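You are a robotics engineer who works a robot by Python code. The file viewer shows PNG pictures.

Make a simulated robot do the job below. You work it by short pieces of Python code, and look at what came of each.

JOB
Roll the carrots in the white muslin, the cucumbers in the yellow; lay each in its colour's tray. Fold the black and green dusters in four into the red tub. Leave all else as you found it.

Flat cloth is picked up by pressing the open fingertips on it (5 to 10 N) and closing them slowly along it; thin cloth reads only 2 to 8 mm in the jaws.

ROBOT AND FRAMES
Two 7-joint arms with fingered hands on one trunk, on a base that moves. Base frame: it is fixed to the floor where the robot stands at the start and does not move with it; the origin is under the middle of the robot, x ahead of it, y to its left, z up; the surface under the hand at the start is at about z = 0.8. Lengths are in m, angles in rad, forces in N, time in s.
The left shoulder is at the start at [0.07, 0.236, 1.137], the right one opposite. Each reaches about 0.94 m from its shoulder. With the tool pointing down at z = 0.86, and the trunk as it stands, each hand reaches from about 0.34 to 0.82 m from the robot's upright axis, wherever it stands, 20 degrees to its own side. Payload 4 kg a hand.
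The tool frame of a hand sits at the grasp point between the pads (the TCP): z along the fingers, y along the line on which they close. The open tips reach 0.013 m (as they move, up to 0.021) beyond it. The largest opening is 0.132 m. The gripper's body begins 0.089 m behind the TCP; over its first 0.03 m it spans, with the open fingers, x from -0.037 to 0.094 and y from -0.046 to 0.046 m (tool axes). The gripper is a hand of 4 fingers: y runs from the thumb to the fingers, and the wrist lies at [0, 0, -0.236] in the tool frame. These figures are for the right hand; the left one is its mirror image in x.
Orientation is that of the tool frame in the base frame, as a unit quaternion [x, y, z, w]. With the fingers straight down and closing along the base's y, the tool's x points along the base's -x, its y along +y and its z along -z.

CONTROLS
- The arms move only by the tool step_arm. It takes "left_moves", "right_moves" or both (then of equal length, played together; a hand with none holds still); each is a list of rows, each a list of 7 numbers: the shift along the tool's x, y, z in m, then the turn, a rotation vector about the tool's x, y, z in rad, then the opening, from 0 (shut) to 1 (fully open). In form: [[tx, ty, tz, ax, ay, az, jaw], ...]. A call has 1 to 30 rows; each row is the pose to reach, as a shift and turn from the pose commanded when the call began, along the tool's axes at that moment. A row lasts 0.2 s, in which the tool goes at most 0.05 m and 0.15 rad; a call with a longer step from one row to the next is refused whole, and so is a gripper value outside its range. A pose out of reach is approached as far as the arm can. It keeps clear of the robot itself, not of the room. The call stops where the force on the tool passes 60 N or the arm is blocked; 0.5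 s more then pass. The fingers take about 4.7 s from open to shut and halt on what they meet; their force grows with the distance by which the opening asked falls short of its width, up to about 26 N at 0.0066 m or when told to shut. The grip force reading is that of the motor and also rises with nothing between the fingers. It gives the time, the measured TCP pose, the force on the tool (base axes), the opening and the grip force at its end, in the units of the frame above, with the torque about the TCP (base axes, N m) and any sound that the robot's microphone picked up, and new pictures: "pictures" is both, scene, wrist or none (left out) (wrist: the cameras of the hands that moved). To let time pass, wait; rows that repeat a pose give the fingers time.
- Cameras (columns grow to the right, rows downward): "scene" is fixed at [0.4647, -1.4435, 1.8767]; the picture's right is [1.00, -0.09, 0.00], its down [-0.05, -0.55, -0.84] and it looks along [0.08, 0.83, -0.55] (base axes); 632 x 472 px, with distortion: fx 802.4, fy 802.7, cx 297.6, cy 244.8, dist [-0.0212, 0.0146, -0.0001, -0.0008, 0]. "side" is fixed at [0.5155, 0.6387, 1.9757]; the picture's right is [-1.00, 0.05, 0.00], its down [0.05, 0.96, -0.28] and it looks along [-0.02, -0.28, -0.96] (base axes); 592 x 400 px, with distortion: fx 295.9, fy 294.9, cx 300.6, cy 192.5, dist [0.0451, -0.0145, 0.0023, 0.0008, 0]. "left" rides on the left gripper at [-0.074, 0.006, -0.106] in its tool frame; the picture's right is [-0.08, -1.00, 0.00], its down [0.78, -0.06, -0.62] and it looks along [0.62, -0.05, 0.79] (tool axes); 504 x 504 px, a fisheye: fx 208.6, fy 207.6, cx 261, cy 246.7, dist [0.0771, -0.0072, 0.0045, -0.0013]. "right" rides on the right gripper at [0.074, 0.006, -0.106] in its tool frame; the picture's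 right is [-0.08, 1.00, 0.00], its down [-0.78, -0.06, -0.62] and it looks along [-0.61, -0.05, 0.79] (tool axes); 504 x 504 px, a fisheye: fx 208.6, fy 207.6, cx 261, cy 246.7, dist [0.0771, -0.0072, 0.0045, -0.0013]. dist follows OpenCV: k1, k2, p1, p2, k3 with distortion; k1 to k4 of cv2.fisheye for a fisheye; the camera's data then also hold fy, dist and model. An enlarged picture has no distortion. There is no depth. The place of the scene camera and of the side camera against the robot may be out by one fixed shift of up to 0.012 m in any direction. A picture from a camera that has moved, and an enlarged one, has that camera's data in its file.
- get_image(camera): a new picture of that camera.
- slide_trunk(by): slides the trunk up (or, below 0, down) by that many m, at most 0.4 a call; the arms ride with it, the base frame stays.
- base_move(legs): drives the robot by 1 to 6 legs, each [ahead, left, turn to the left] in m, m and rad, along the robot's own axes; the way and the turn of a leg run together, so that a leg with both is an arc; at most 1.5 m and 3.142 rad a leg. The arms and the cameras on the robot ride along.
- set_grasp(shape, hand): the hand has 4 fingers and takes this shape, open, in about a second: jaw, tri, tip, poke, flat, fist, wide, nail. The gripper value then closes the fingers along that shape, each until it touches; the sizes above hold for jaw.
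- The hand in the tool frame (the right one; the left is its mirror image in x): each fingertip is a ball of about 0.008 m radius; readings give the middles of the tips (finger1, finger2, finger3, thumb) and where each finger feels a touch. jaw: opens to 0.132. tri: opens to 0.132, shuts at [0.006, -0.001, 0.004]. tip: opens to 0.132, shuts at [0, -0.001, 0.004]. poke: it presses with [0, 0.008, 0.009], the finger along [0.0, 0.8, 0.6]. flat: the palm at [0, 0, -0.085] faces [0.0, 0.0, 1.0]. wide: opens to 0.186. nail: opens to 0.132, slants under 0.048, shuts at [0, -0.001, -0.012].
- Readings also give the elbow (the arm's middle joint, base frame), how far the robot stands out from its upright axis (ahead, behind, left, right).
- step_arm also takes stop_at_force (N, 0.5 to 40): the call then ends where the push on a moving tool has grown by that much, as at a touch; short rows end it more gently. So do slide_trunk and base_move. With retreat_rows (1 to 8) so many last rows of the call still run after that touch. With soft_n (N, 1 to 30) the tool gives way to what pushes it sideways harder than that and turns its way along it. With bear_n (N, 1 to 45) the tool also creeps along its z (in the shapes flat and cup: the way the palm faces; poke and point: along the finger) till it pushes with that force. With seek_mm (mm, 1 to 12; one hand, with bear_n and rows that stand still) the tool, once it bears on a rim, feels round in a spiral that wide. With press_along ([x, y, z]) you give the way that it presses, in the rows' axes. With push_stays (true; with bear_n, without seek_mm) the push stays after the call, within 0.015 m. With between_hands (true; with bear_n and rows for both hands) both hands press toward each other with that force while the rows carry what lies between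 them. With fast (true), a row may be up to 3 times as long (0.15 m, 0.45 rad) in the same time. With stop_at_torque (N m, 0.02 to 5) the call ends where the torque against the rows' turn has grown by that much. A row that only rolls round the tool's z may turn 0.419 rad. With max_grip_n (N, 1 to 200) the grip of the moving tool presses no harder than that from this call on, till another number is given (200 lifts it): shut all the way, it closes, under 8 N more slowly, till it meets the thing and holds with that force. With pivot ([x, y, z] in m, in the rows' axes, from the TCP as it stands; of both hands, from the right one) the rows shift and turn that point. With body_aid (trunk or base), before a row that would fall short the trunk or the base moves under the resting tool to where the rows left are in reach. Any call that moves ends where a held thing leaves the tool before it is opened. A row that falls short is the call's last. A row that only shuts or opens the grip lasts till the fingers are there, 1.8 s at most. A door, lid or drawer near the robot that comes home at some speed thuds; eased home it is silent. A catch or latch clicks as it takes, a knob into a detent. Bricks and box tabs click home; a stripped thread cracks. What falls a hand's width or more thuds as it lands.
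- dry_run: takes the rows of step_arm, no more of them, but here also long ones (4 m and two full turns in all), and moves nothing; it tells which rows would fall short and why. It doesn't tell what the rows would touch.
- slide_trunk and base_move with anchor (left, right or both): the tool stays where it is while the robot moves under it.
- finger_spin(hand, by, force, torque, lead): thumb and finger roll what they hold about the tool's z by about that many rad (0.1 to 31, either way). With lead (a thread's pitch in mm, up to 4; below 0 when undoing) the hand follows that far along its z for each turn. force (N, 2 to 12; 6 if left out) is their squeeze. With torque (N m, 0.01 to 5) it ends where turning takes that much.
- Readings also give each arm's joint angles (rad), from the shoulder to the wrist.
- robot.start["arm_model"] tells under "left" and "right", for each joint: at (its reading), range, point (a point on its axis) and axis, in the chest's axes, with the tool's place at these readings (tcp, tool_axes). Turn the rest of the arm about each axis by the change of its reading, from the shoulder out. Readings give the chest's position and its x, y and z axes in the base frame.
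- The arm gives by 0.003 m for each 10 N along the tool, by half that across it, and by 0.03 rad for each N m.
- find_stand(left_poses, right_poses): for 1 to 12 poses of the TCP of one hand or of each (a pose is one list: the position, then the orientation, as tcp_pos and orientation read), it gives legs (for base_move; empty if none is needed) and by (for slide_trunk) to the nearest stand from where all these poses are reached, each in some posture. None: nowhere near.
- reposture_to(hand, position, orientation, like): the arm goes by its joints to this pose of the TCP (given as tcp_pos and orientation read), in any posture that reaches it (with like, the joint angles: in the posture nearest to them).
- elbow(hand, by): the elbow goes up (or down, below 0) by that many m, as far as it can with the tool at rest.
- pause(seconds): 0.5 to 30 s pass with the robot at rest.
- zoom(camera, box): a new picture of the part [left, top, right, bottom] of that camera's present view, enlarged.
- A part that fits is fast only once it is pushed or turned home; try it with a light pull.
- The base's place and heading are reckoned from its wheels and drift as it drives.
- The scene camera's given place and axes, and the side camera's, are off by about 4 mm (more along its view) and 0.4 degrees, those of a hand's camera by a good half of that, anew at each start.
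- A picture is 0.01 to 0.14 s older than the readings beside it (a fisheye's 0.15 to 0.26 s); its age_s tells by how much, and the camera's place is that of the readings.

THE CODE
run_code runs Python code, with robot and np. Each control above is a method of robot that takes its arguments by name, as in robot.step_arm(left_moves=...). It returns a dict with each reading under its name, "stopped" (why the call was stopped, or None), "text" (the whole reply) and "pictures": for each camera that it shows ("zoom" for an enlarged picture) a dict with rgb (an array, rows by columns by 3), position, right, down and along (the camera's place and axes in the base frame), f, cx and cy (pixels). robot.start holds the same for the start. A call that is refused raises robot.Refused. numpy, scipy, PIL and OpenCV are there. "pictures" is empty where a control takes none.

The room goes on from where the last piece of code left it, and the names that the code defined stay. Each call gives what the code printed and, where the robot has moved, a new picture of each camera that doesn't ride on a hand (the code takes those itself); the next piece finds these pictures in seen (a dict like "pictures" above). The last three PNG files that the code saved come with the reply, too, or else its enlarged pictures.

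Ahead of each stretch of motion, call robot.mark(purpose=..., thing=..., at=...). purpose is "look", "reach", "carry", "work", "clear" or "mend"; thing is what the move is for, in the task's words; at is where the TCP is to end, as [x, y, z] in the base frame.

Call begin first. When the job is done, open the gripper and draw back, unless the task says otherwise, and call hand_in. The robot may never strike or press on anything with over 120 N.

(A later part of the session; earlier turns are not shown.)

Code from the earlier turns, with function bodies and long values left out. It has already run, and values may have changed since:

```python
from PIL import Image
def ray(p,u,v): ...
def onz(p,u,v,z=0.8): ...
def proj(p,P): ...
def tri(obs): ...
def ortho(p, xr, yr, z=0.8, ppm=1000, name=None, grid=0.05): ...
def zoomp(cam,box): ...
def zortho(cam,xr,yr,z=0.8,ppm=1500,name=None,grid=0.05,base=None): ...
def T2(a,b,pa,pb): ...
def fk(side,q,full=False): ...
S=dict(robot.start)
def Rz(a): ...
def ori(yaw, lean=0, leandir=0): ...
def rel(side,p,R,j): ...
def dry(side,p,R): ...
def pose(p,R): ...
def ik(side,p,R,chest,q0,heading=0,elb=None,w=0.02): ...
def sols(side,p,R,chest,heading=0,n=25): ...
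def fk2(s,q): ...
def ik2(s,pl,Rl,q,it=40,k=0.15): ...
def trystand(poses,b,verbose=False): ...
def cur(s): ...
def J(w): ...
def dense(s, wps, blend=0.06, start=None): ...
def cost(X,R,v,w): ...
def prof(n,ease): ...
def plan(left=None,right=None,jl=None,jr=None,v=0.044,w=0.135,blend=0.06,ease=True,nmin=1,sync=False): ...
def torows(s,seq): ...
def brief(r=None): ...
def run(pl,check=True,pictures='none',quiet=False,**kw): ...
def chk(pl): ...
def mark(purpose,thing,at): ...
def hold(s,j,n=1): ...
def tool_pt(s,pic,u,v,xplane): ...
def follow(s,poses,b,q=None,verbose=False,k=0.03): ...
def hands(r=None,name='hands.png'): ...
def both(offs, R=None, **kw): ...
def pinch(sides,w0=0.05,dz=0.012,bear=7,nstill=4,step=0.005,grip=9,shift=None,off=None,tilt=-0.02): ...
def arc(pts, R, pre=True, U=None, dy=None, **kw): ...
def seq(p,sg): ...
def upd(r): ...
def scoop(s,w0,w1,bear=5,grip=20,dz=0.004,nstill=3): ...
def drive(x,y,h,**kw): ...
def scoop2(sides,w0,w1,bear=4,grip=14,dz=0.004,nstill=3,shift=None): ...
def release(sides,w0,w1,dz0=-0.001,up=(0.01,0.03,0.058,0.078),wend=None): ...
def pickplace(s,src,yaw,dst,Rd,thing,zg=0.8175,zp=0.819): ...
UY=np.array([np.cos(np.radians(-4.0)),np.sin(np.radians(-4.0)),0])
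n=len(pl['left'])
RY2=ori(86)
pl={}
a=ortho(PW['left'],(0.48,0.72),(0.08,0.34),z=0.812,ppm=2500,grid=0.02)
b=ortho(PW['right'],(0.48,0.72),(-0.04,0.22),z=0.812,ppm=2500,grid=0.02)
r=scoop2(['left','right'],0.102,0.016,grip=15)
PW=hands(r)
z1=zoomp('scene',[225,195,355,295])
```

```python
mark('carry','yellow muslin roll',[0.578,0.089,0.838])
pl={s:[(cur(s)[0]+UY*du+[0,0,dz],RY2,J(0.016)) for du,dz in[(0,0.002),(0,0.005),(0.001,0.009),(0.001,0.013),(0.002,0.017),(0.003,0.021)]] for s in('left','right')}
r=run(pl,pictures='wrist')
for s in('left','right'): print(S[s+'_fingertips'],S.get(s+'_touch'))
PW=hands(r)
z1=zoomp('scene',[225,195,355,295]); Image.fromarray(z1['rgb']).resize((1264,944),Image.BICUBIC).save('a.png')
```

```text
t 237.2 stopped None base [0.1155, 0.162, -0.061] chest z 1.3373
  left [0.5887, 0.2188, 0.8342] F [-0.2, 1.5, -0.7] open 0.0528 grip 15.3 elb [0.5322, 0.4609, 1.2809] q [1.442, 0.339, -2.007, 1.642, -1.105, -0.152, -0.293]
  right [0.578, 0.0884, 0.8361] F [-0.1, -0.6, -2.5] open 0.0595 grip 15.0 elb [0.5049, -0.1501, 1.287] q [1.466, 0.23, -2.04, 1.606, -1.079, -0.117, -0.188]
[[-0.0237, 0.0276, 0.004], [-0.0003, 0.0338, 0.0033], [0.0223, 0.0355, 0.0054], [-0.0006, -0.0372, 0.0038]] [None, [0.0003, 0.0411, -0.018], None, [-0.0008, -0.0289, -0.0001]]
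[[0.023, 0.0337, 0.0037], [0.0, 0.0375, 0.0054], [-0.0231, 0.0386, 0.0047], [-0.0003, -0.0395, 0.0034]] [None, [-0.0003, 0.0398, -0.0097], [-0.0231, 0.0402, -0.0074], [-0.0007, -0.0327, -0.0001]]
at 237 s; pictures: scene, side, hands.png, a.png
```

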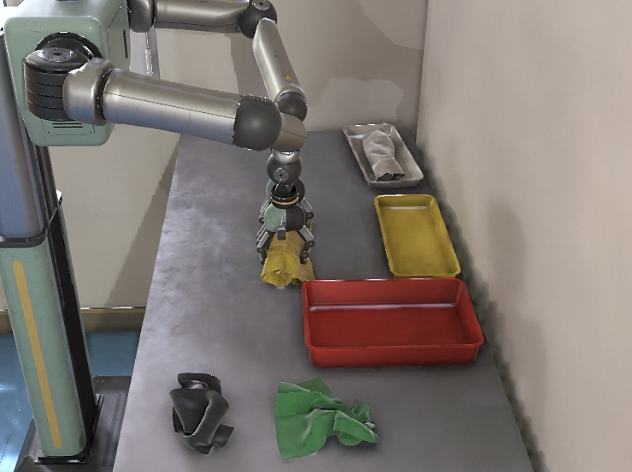

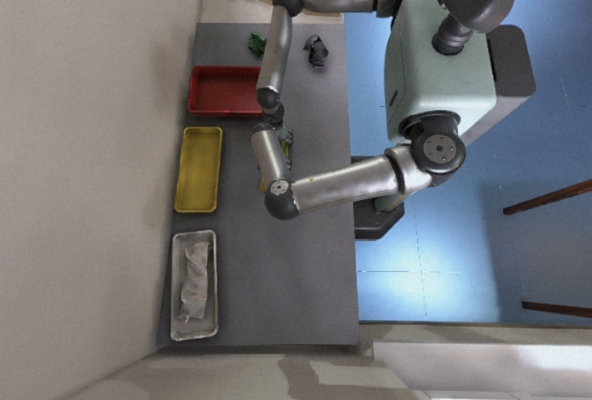

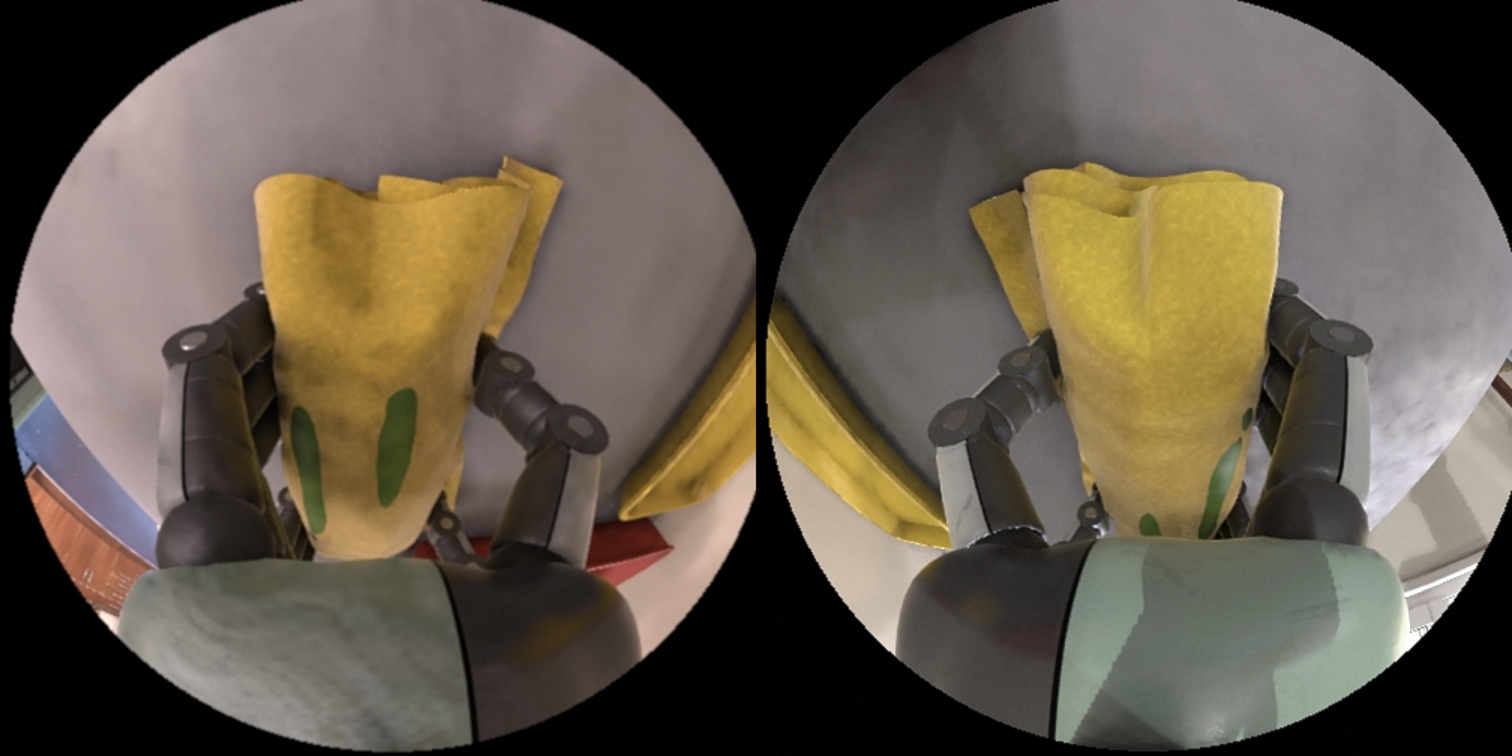

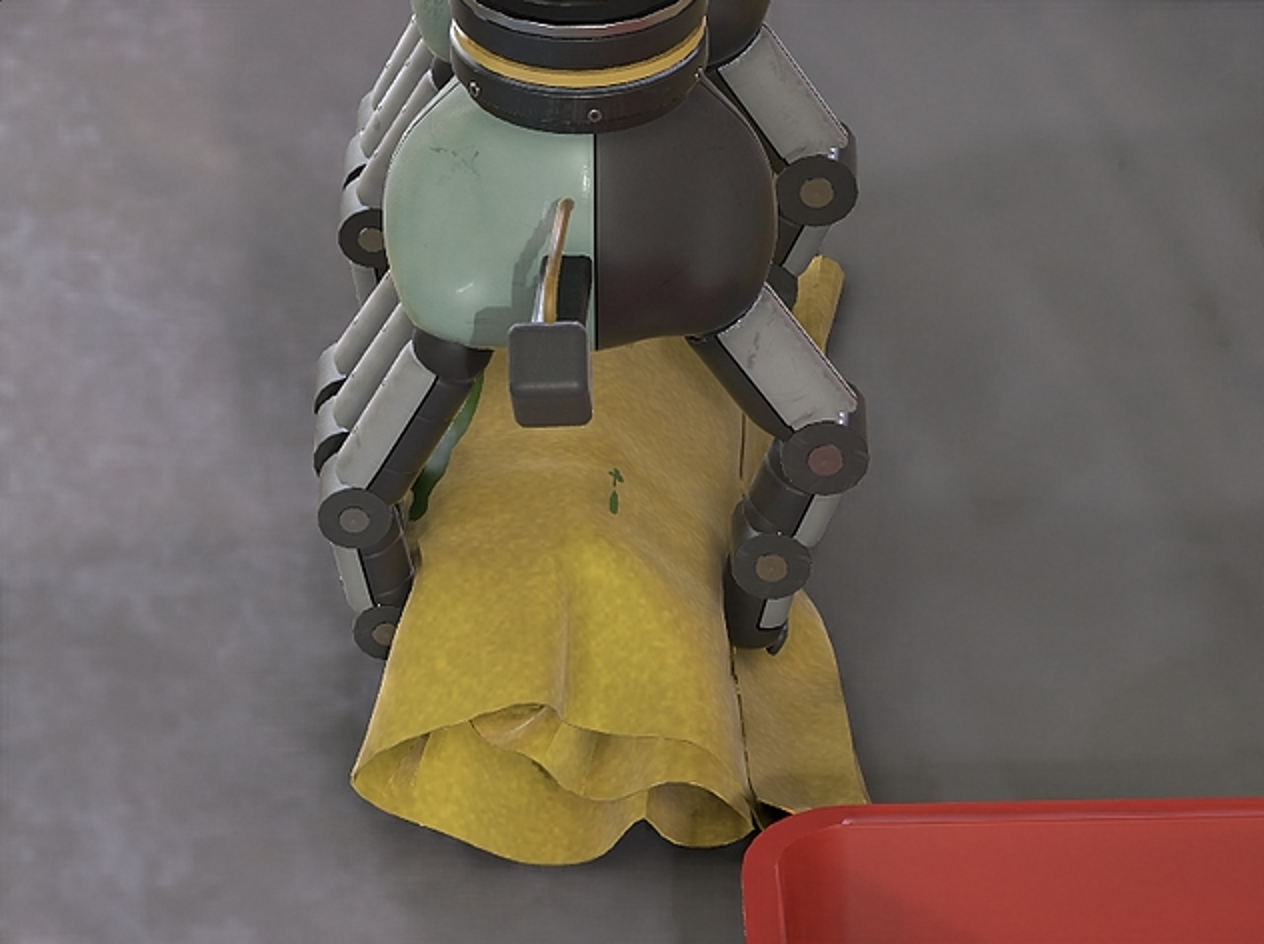

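```python
def arcw(pts,R,**kw):
    xm=(cur('left')[0]+cur('right')[0])/2; w={}
    for s in('left','right'):
        d=cur(s)[0]-xm; d[2]=0; w[s]=[(np.array(p)+d,R) for p in pts]
    return plan(left=w['left'],right=w['right'],sync=True,**kw)
for x in(0.74,0.76,0.78): chk(arcw([(0.6,0.154,0.878),(0.70,0.154,0.88),(x,0.154,0.822)],RY2))
mark('carry','yellow muslin roll',[0.695,0.089,0.88])
r=run(arcw([(0.595,0.154,0.876),(0.70,0.154,0.881)],RY2,v=0.022,blend=0.03),pictures='wrist')
PW=hands(r)
z1=zoomp('scene',[265,180,395,280]); Image.fromarray(z1['rgb']).resize((1264,944),Image.BICUBIC).save('a.png')
```

```text
6 rows: every row is in reach
7 rows: every row is in reach
7 rows: left hand would fall short: row 7 (row 7: the arm would meet the other arm; short by 0.009 m and 0.0 rad; another posture of the arm reaches the last pose; with body_aid the robot looks for a place from which the rows are in reach)
right hand would fall short: row 7 (row 7: the arm would meet the other arm; short by 0.009 m and 0.0 rad; another posture of the arm reaches the last pose; with body_aid the robot looks for a place from which the rows are in reach)
left fingertips at the last pose, as now bent (base frame): [[0.759, 0.245, 0.818], [0.752, 0.223, 0.818], [0.749, 0.2, 0.817], [0.823, 0.218, 0.819]]
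right fingertips at the last pose, as now bent (base frame): [[0.74, 0.068, 0.819], [0.738, 0.091, 0.818], [0.738, 0.114, 0.818], [0.815, 0.085, 0.82]]
t 239.4 stopped None base [0.1155, 0.162, -0.061] chest z 1.3373
  left [0.7059, 0.2191, 0.8814] F [-0.8, -1.3, -0.8] open 0.0526 grip 15.3 elb [0.541, 0.4269, 1.3079] q [1.522, 0.243, -1.976, 1.253, -1.154, 0.077, -0.543]
  right [0.6951, 0.0891, 0.8817] F [0.4, 2.2, -2.3] open 0.0589 grip 15.6 elb [0.5138, -0.104, 1.3121] q [1.536, 0.099, -2.021, 1.183, -1.133, 0.122, -0.433]
at 240 s; pictures: scene, side, hands.png, a.png
```

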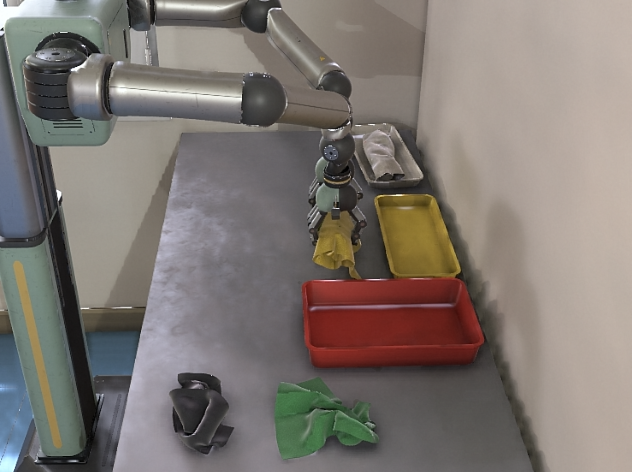

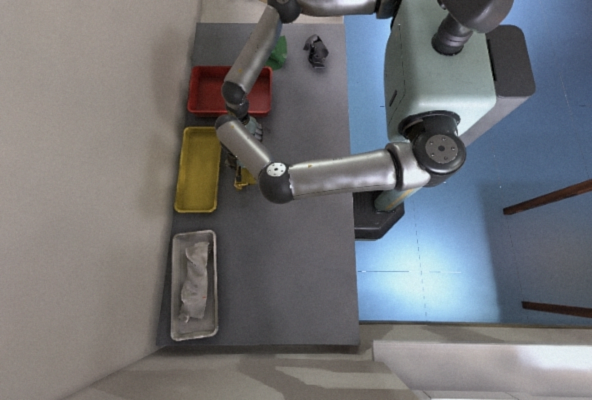

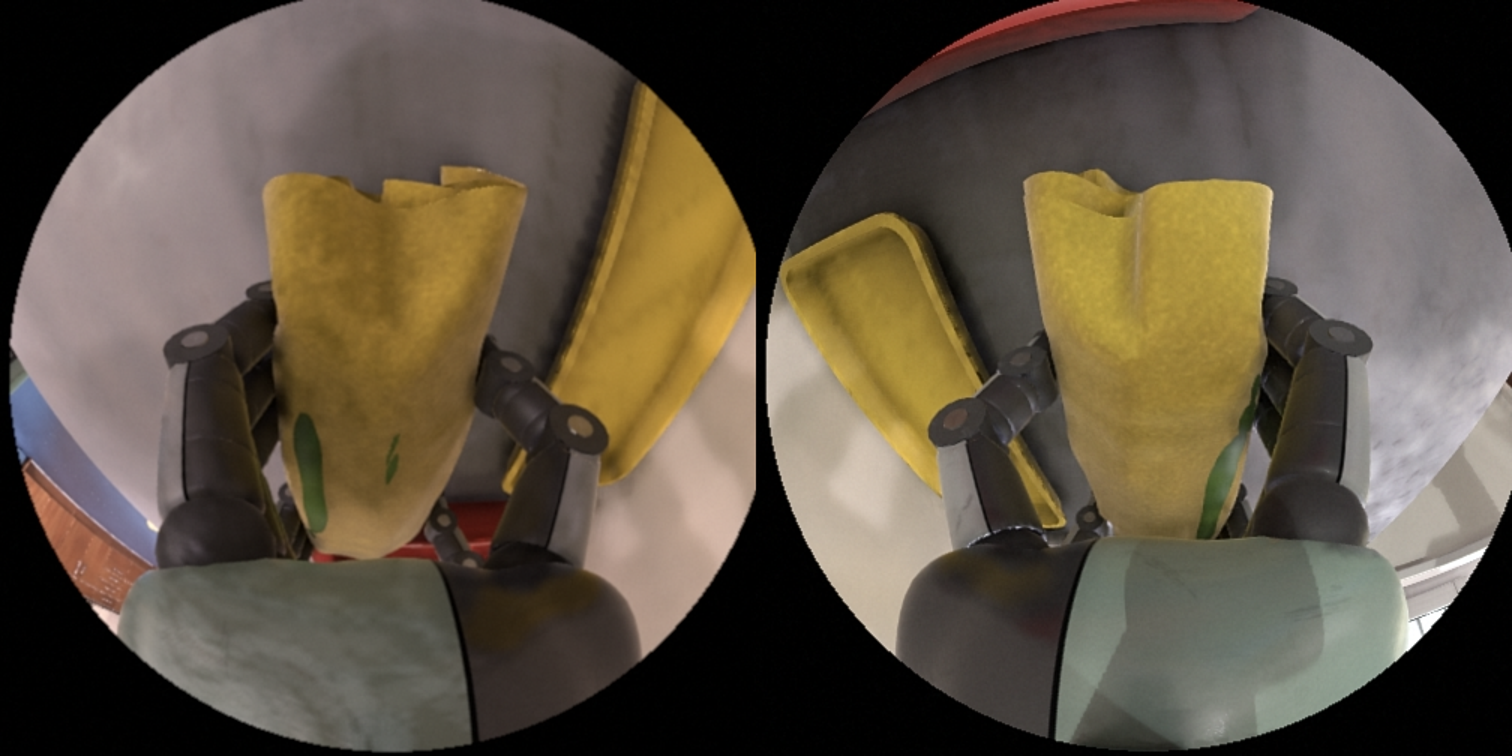

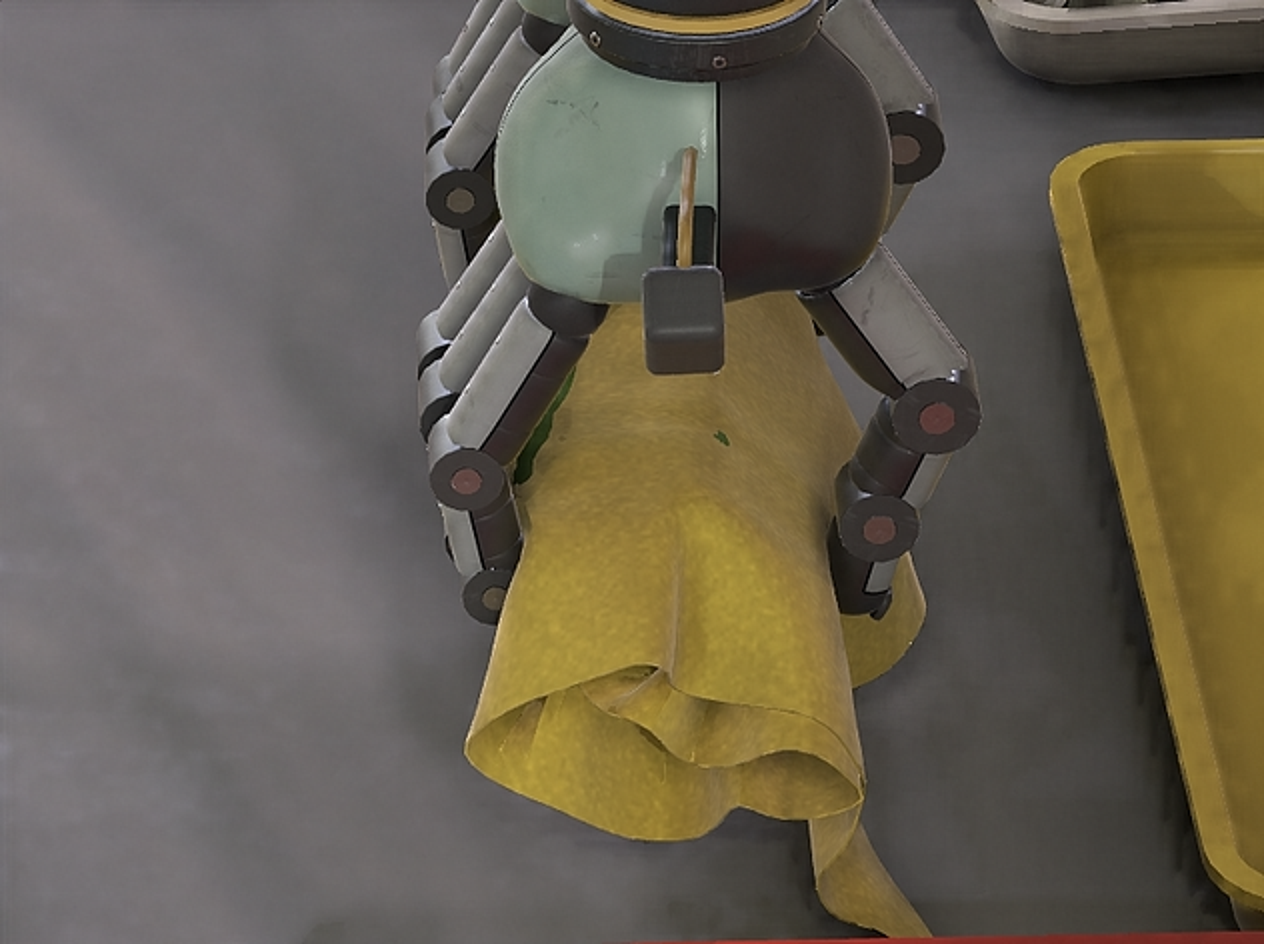

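```python
print(brief() if callable(brief) else None)
```

```text
t 239.4 stopped None base [0.1155, 0.162, -0.061] chest z 1.3373
  left [0.7059, 0.2191, 0.8814] F [-0.8, -1.3, -0.8] open 0.0526 grip 15.3 elb [0.541, 0.4269, 1.3079] q [1.522, 0.243, -1.976, 1.253, -1.154, 0.077, -0.543]
  right [0.6951, 0.0891, 0.8817] F [0.4, 2.2, -2.3] open 0.0589 grip 15.6 elb [0.5138, -0.104, 1.3121] q [1.536, 0.099, -2.021, 1.183, -1.133, 0.122, -0.433]
None
at 240 s; pictures: none, as the robot has not moved
```

```python
ps=robot.get_image(camera='scene')['pictures']['scene']; pd=robot.get_image(camera='side')['pictures']['side']
Image.fromarray(ps['rgb']).resize((1264,944),Image.BICUBIC).save('a.png')
Image.fromarray(pd['rgb']).resize((1184,800),Image.BICUBIC).save('b.png')
H=hands()
```

```text
at 240 s; pictures: a.png, b.png, hands.png
```

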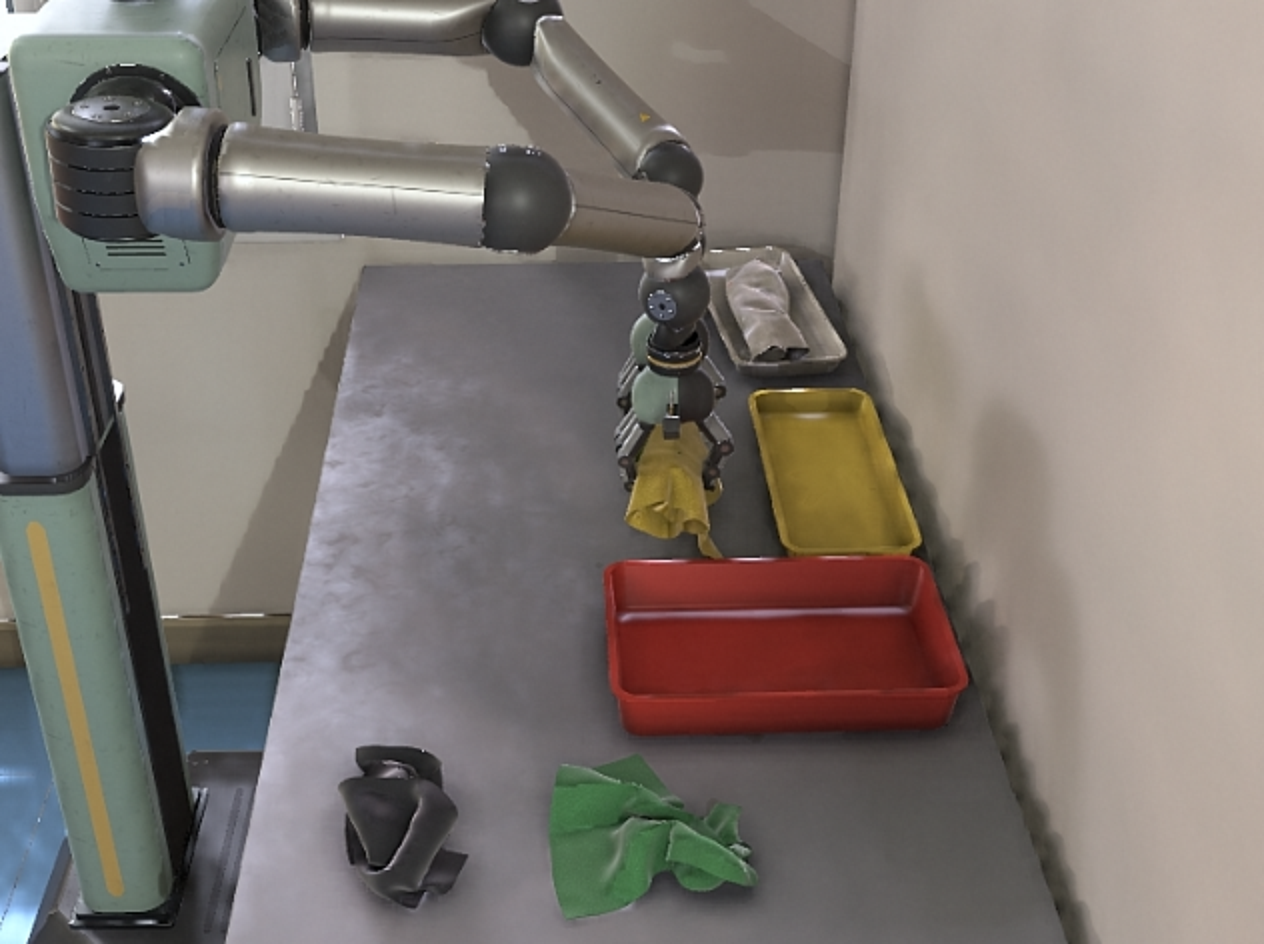

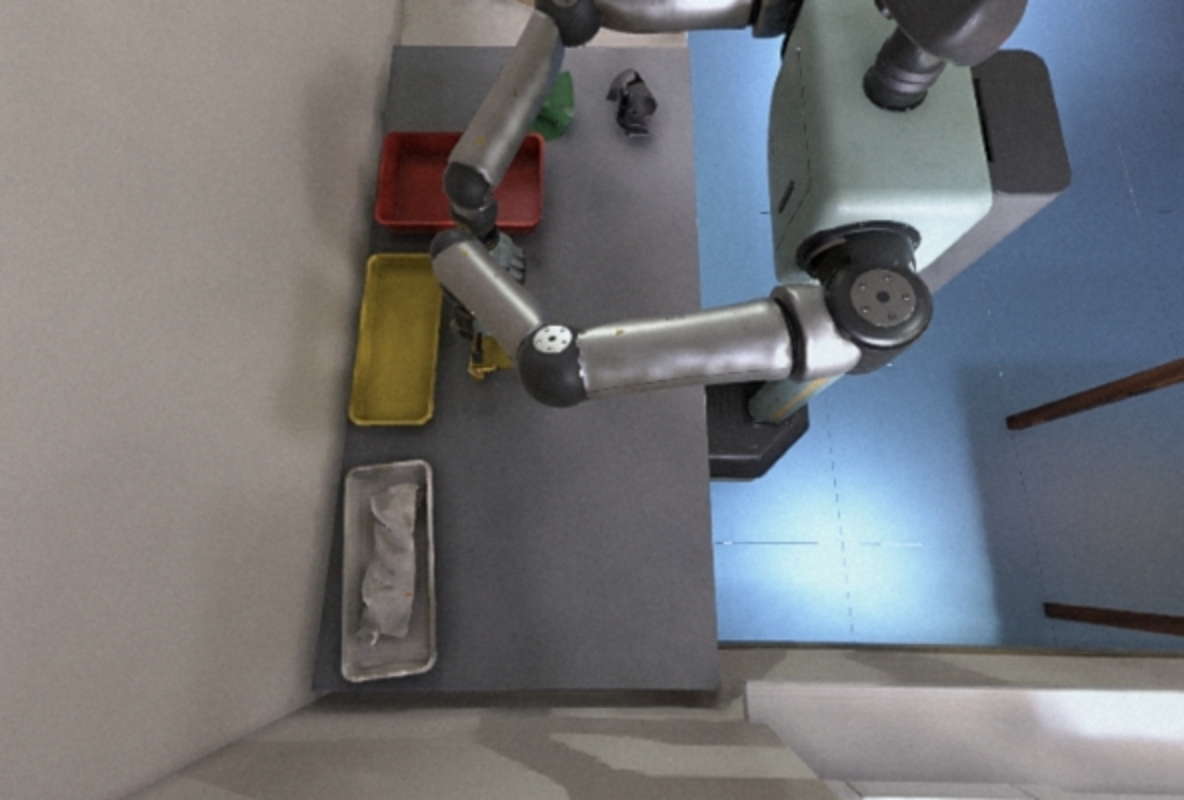

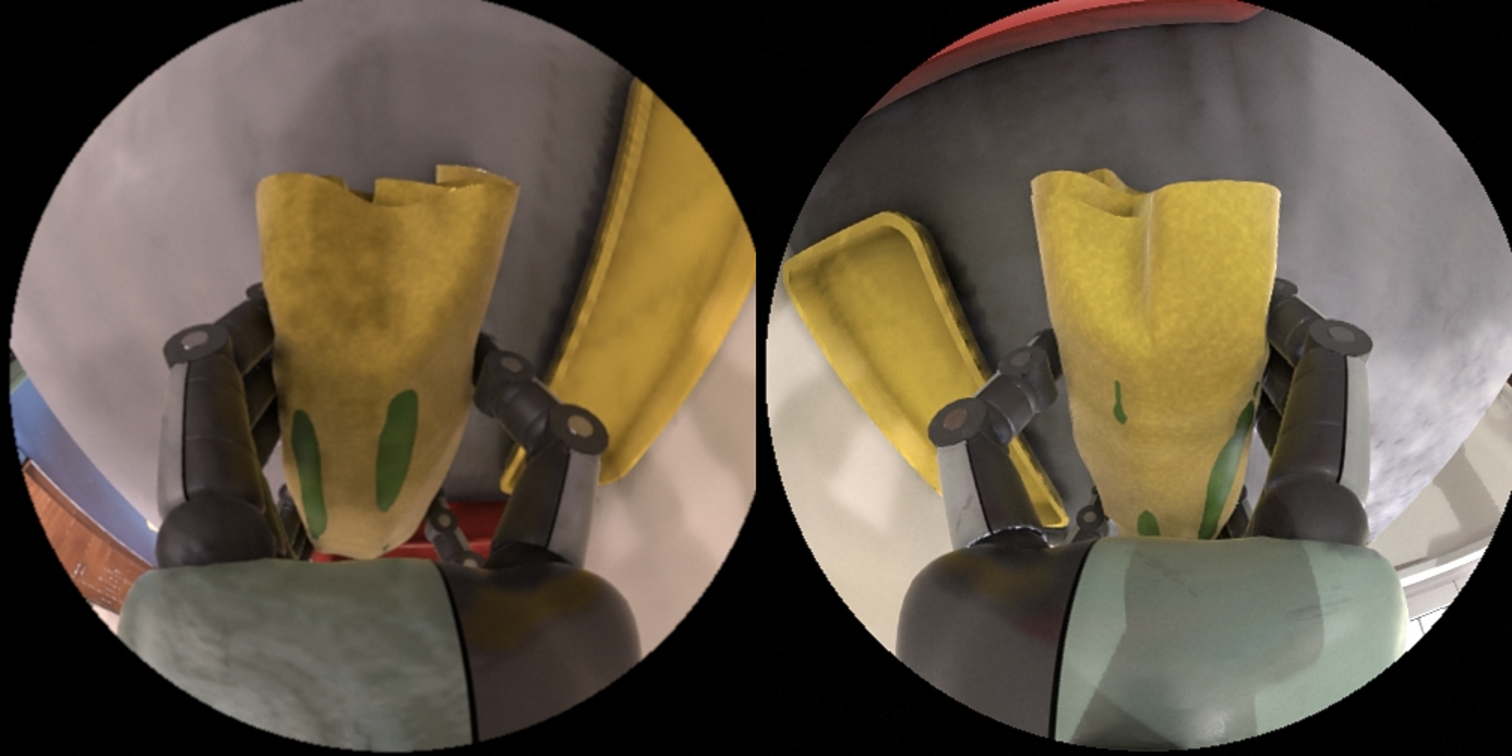

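```python
mark('carry','yellow muslin roll with the cucumbers',[0.85,0.185,0.881])
r=drive(0.1155+0.15, 0.162+0.03, np.degrees(-0.061))
H=hands()
a=ortho(H['left'],(0.72,1.05),(0.15,0.45),0.83,1500); b=ortho(H['right'],(0.72,1.05),(-0.1,0.2),0.83,1500)
Image.fromarray(np.hstack([a,b])).save('a.png')
z=zoomp('scene',[290,150,480,300]); Image.fromarray(z['rgb']).save('b.png')
```

```text
t 245.3 stopped None base [0.2633, 0.1926, -0.057] chest z 1.3374
  left [0.8597, 0.2476, 0.8814] F [-0.4, -2.4, -1.1] open 0.0525 grip 14.4 elb [0.696, 0.4571, 1.308] q [1.522, 0.243, -1.976, 1.257, -1.154, 0.073, -0.538]
  right [0.8485, 0.1175, 0.8818] F [0.5, 2.6, -2.3] open 0.0589 grip 15.4 elb [0.668, -0.076, 1.3123] q [1.538, 0.101, -2.021, 1.189, -1.133, 0.119, -0.431]
at 245 s; pictures: scene, side, hands.png, a.png, b.png
```

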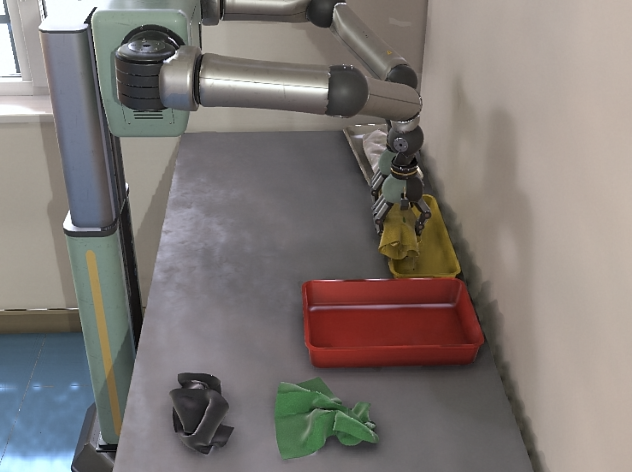

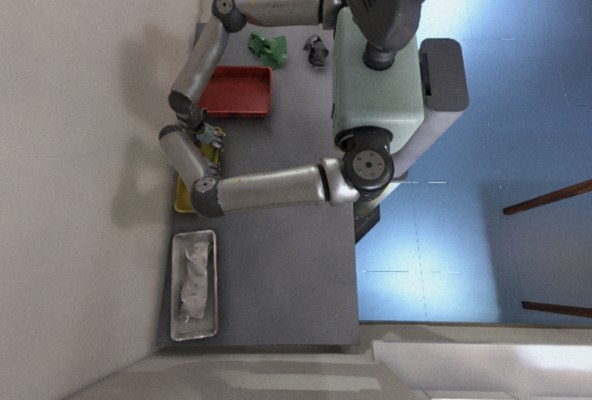

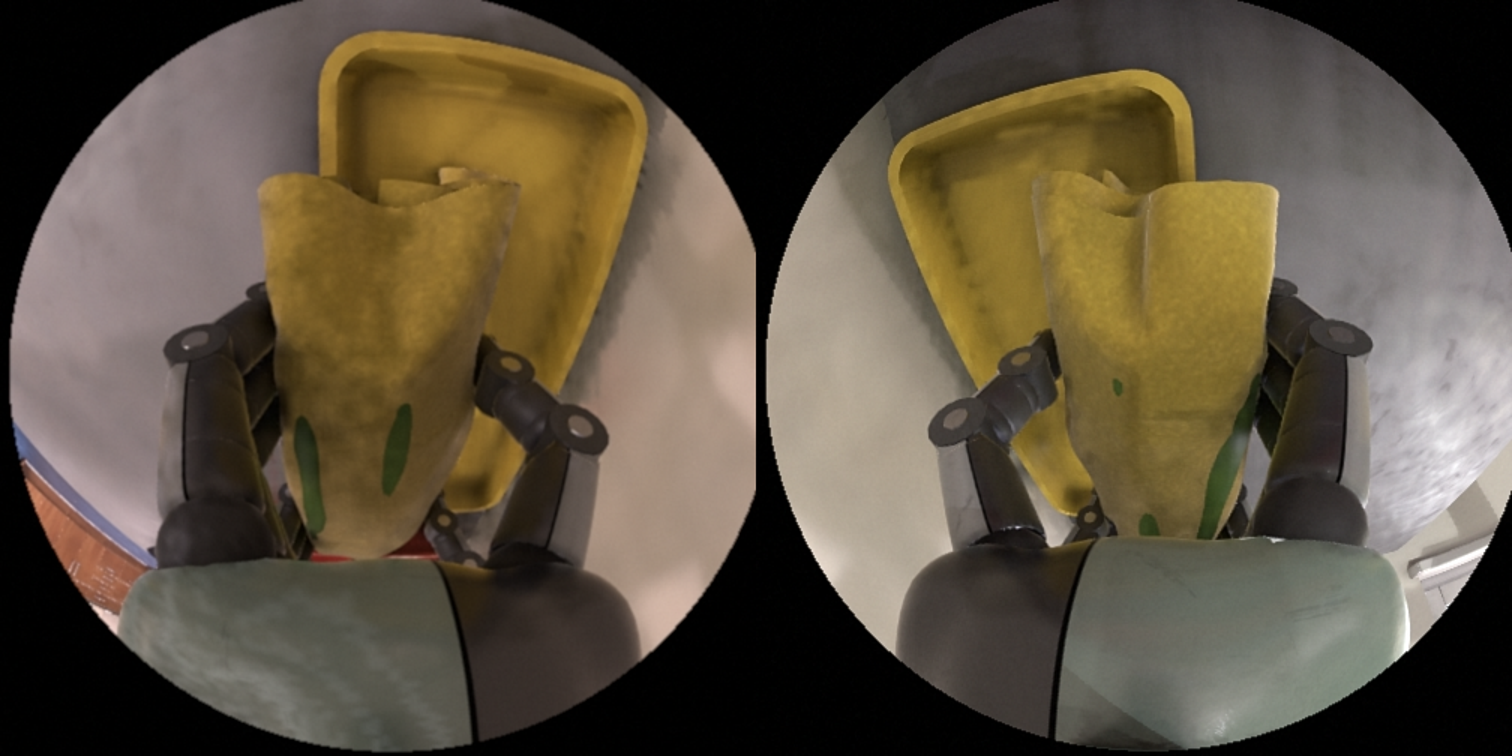

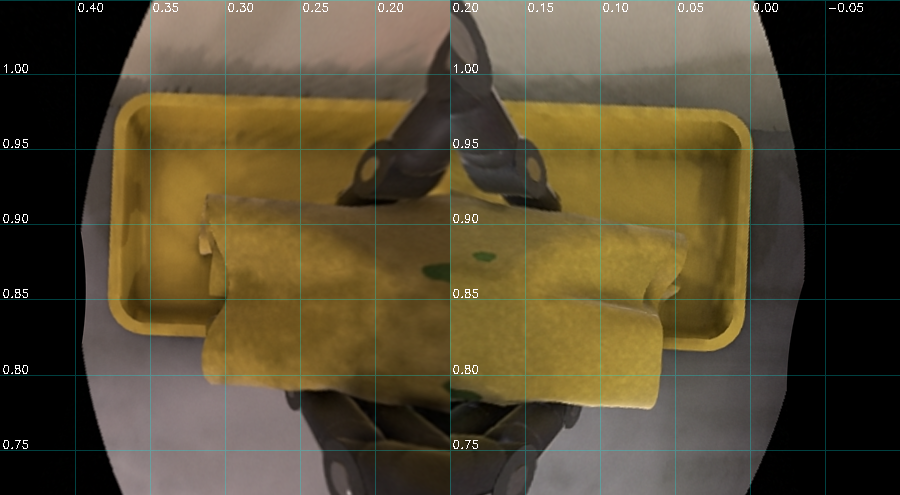

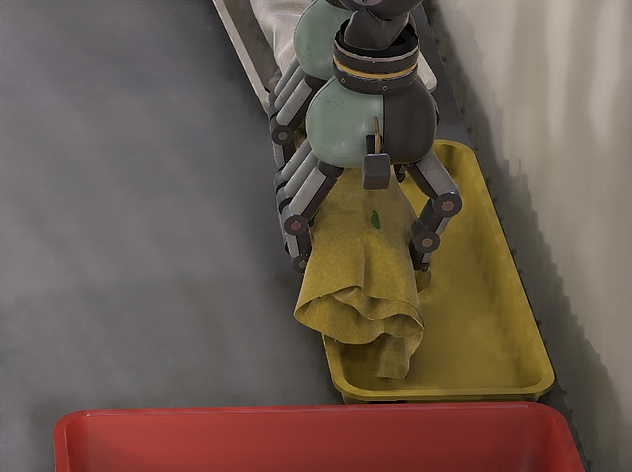

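```python
mark('carry','yellow muslin roll with the cucumbers',[0.903,0.188,0.823])
pl=arcw([(0.860,0.186,0.860),(0.880,0.188,0.838),(0.903,0.188,0.823)],RY2,v=0.014,blend=0.02)
print(len(pl['left']))
r=run(pl,pictures='wrist',stop_at_force=14)
H=hands(r)
z=zoomp('scene',[330,170,490,300]); Image.fromarray(z['rgb']).save('b.png')
```

```text
7
t 249.2 stopped None base [0.263, 0.1926, -0.056] chest z 1.3377
  left [0.9091, 0.2532, 0.8228] F [-1.9, 1.5, -1.0] open 0.0516 grip 15.0 elb [0.6879, 0.3991, 1.2588] q [1.381, 0.075, -2.023, 0.785, -1.094, 0.176, -0.778]
  right [0.8988, 0.1235, 0.8231] F [1.9, -1.6, -1.6] open 0.0588 grip 15.3 elb [0.6551, 0.0079, 1.2562] q [1.381, -0.147, -2.18, 0.613, -1.054, 0.335, -0.653]
at 249 s; pictures: scene, side, hands.png, b.png
```

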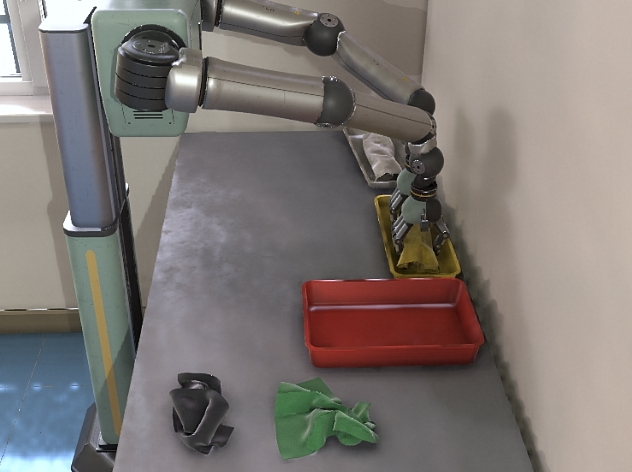

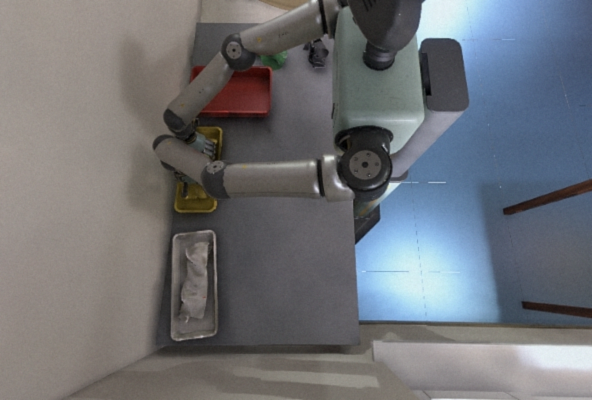

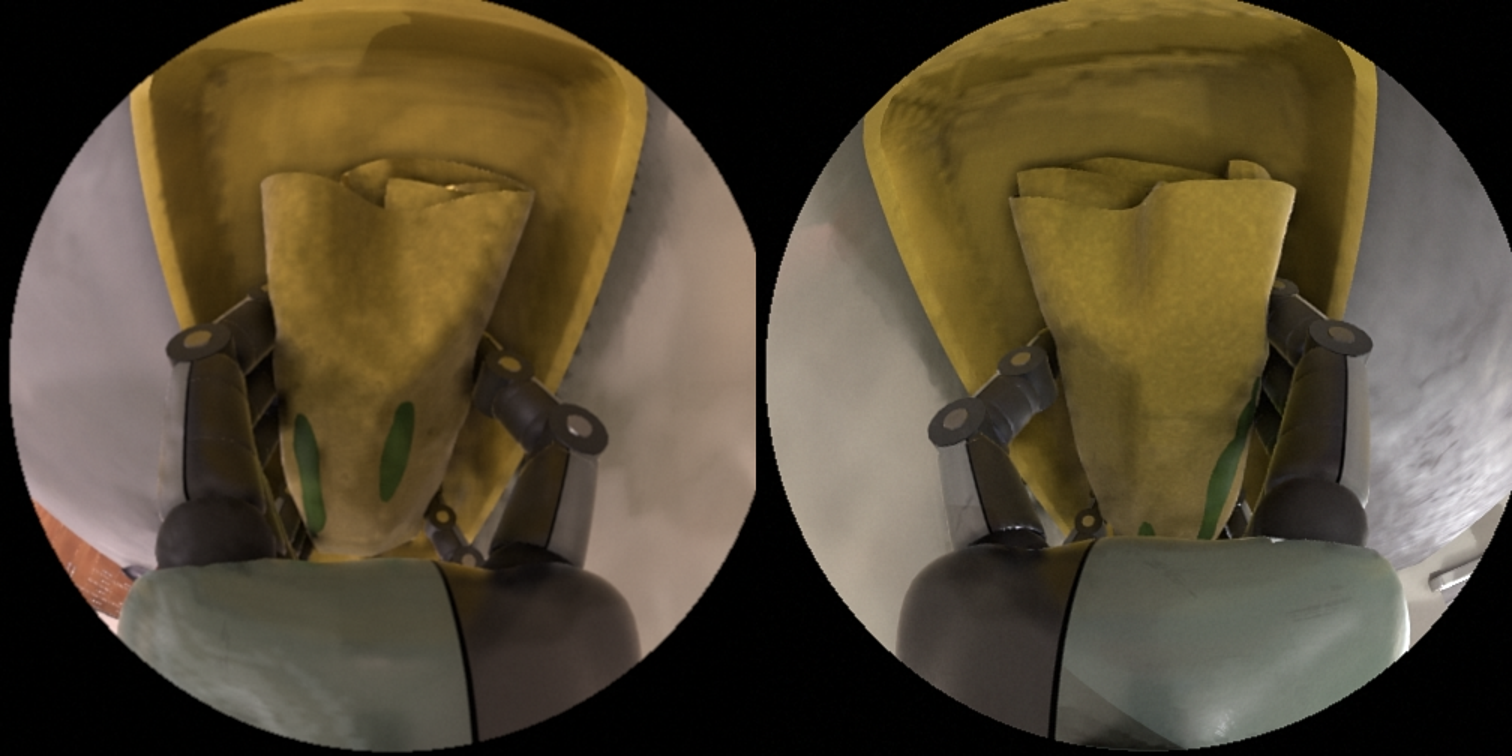

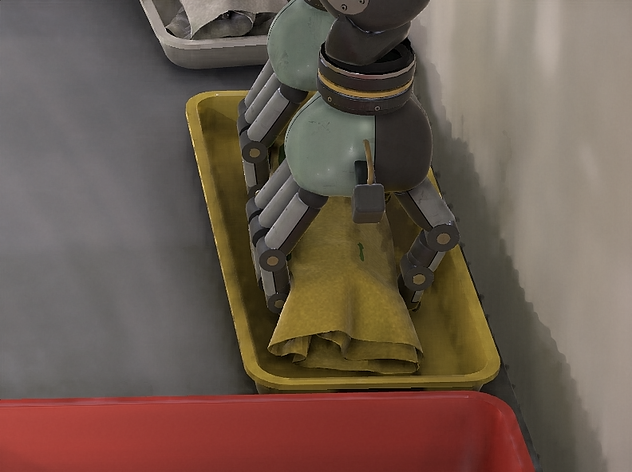

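```python
mark('clear','yellow muslin roll with the cucumbers',[0.895,0.188,0.90])
pl={}
for s in('left','right'):
    p,R=cur(s); p=p+[0,0,-0.002]
    ws=[0.055,0.060,0.0655,0.071,0.0765,0.082]
    pl[s]=[(p,R,J(w)) for w in ws]+[(p+[0,0,0.005],R,J(0.087)),(p+[0,0,0.012],R,J(0.092)),(p+[0,0,0.028],R,J(0.096)),(p+[-0.002,0,0.055],R,J(0.096)),(p+[-0.008,0,0.078],R,J(0.096))]
r=run(pl,pictures='wrist')
H=hands(r)
z=zoomp('scene',[330,170,490,300]); Image.fromarray(z['rgb']).save('b.png')
```

```text
t 253.8 stopped None base [0.263, 0.1926, -0.056] chest z 1.3378
  left [0.9002, 0.2533, 0.8991] F [0.0, 0.1, 0.3] open 0.0954 grip 0.1 elb [0.6968, 0.4359, 1.3083] q [1.515, 0.185, -1.934, 1.04, -1.213, 0.134, -0.688]
  right [0.8887, 0.1233, 0.899] F [-0.1, 0.4, -0.3] open 0.0945 grip 0.1 elb [0.6689, -0.0381, 1.3139] q [1.541, -0.01, -2.042, 0.929, -1.166, 0.248, -0.564]
at 254 s; pictures: scene, side, hands.png, b.png
```

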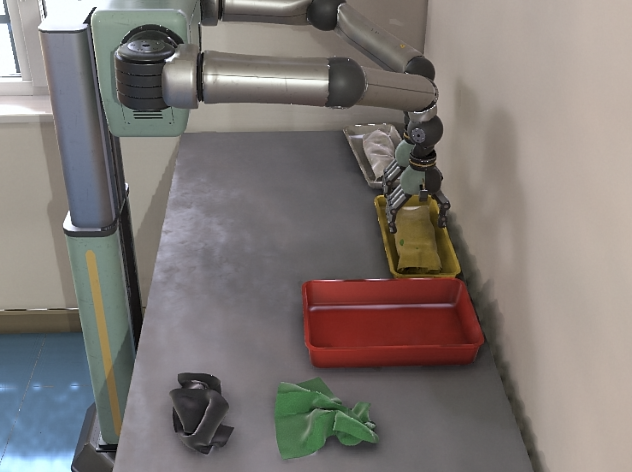

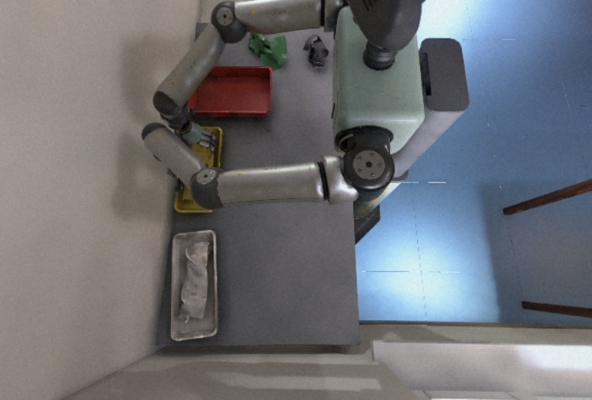

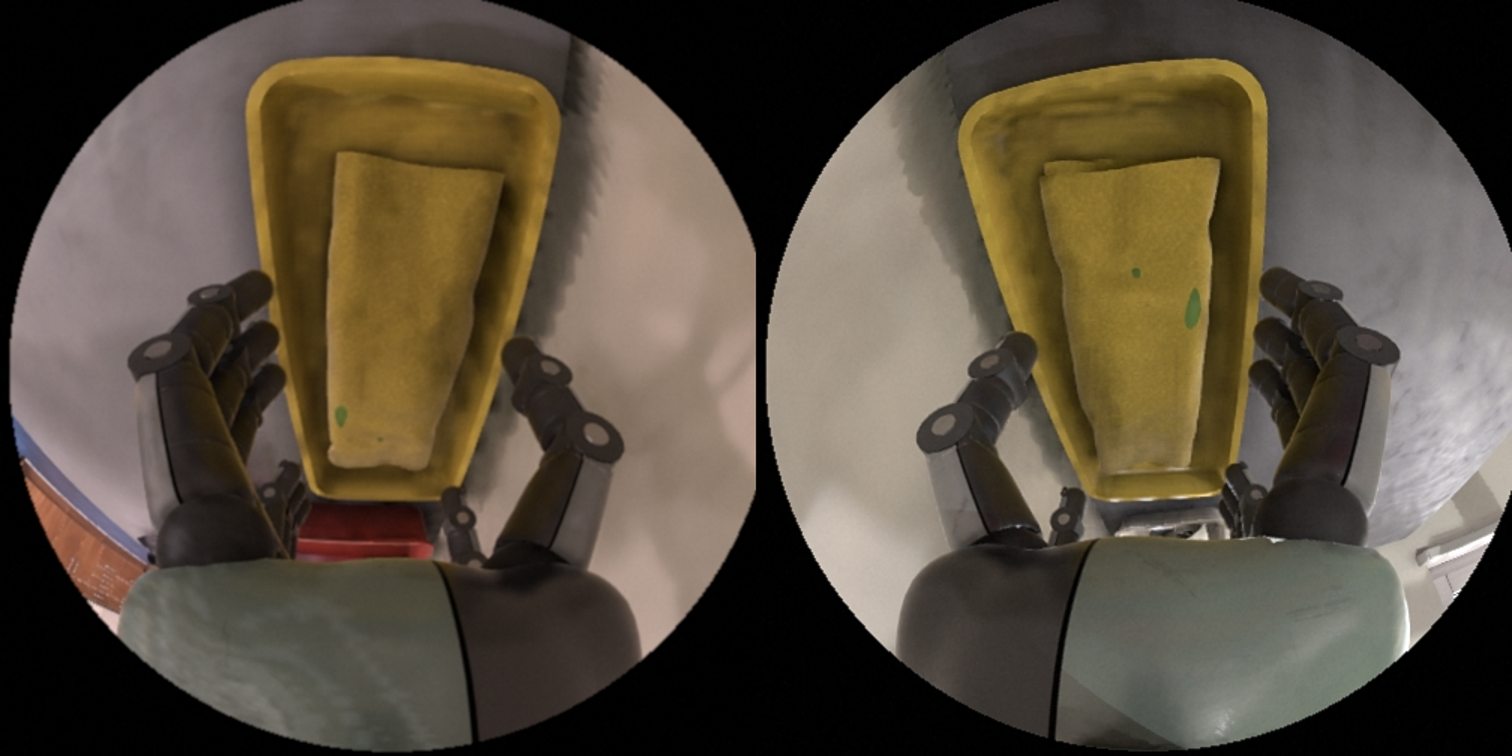

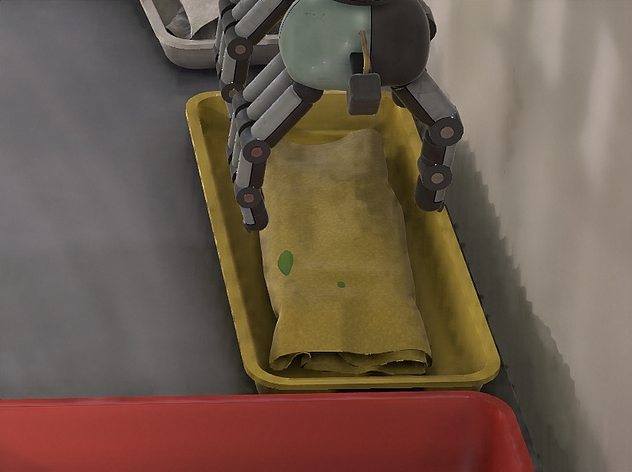

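```python
def boost(im,g=0.55,k=1.0):
    return np.clip(255*k*(im/255.)**g,0,255).astype(np.uint8)
ZB=zoomp('scene',[150,362,260,462]); ZG=zoomp('scene',[266,368,390,468])
ZBs=zoomp('side',[285,25,350,80]); ZGs=zoomp('side',[235,22,300,77])
print(ZB['rgb'].shape,ZG['rgb'].shape,ZBs['rgb'].shape)
Image.fromarray(boost(ZB['rgb'])).resize((ZB['rgb'].shape[1]*2,ZB['rgb'].shape[0]*2),Image.BICUBIC).save('a.png')
Image.fromarray(boost(ZG['rgb'],.8)).resize((ZG['rgb'].shape[1]*2,ZG['rgb'].shape[0]*2),Image.BICUBIC).save('b.png')
Image.fromarray(np.hstack([boost(ZGs['rgb'],.8),boost(ZBs['rgb'])])).resize((ZBs['rgb'].shape[1]*3,int(ZBs['rgb'].shape[0]*1.5)),Image.BICUBIC).save('c.png')
```

```text
(472, 632, 3) (472, 632, 3) (399, 592, 3)
at 254 s; pictures: a.png, b.png, c.png
```

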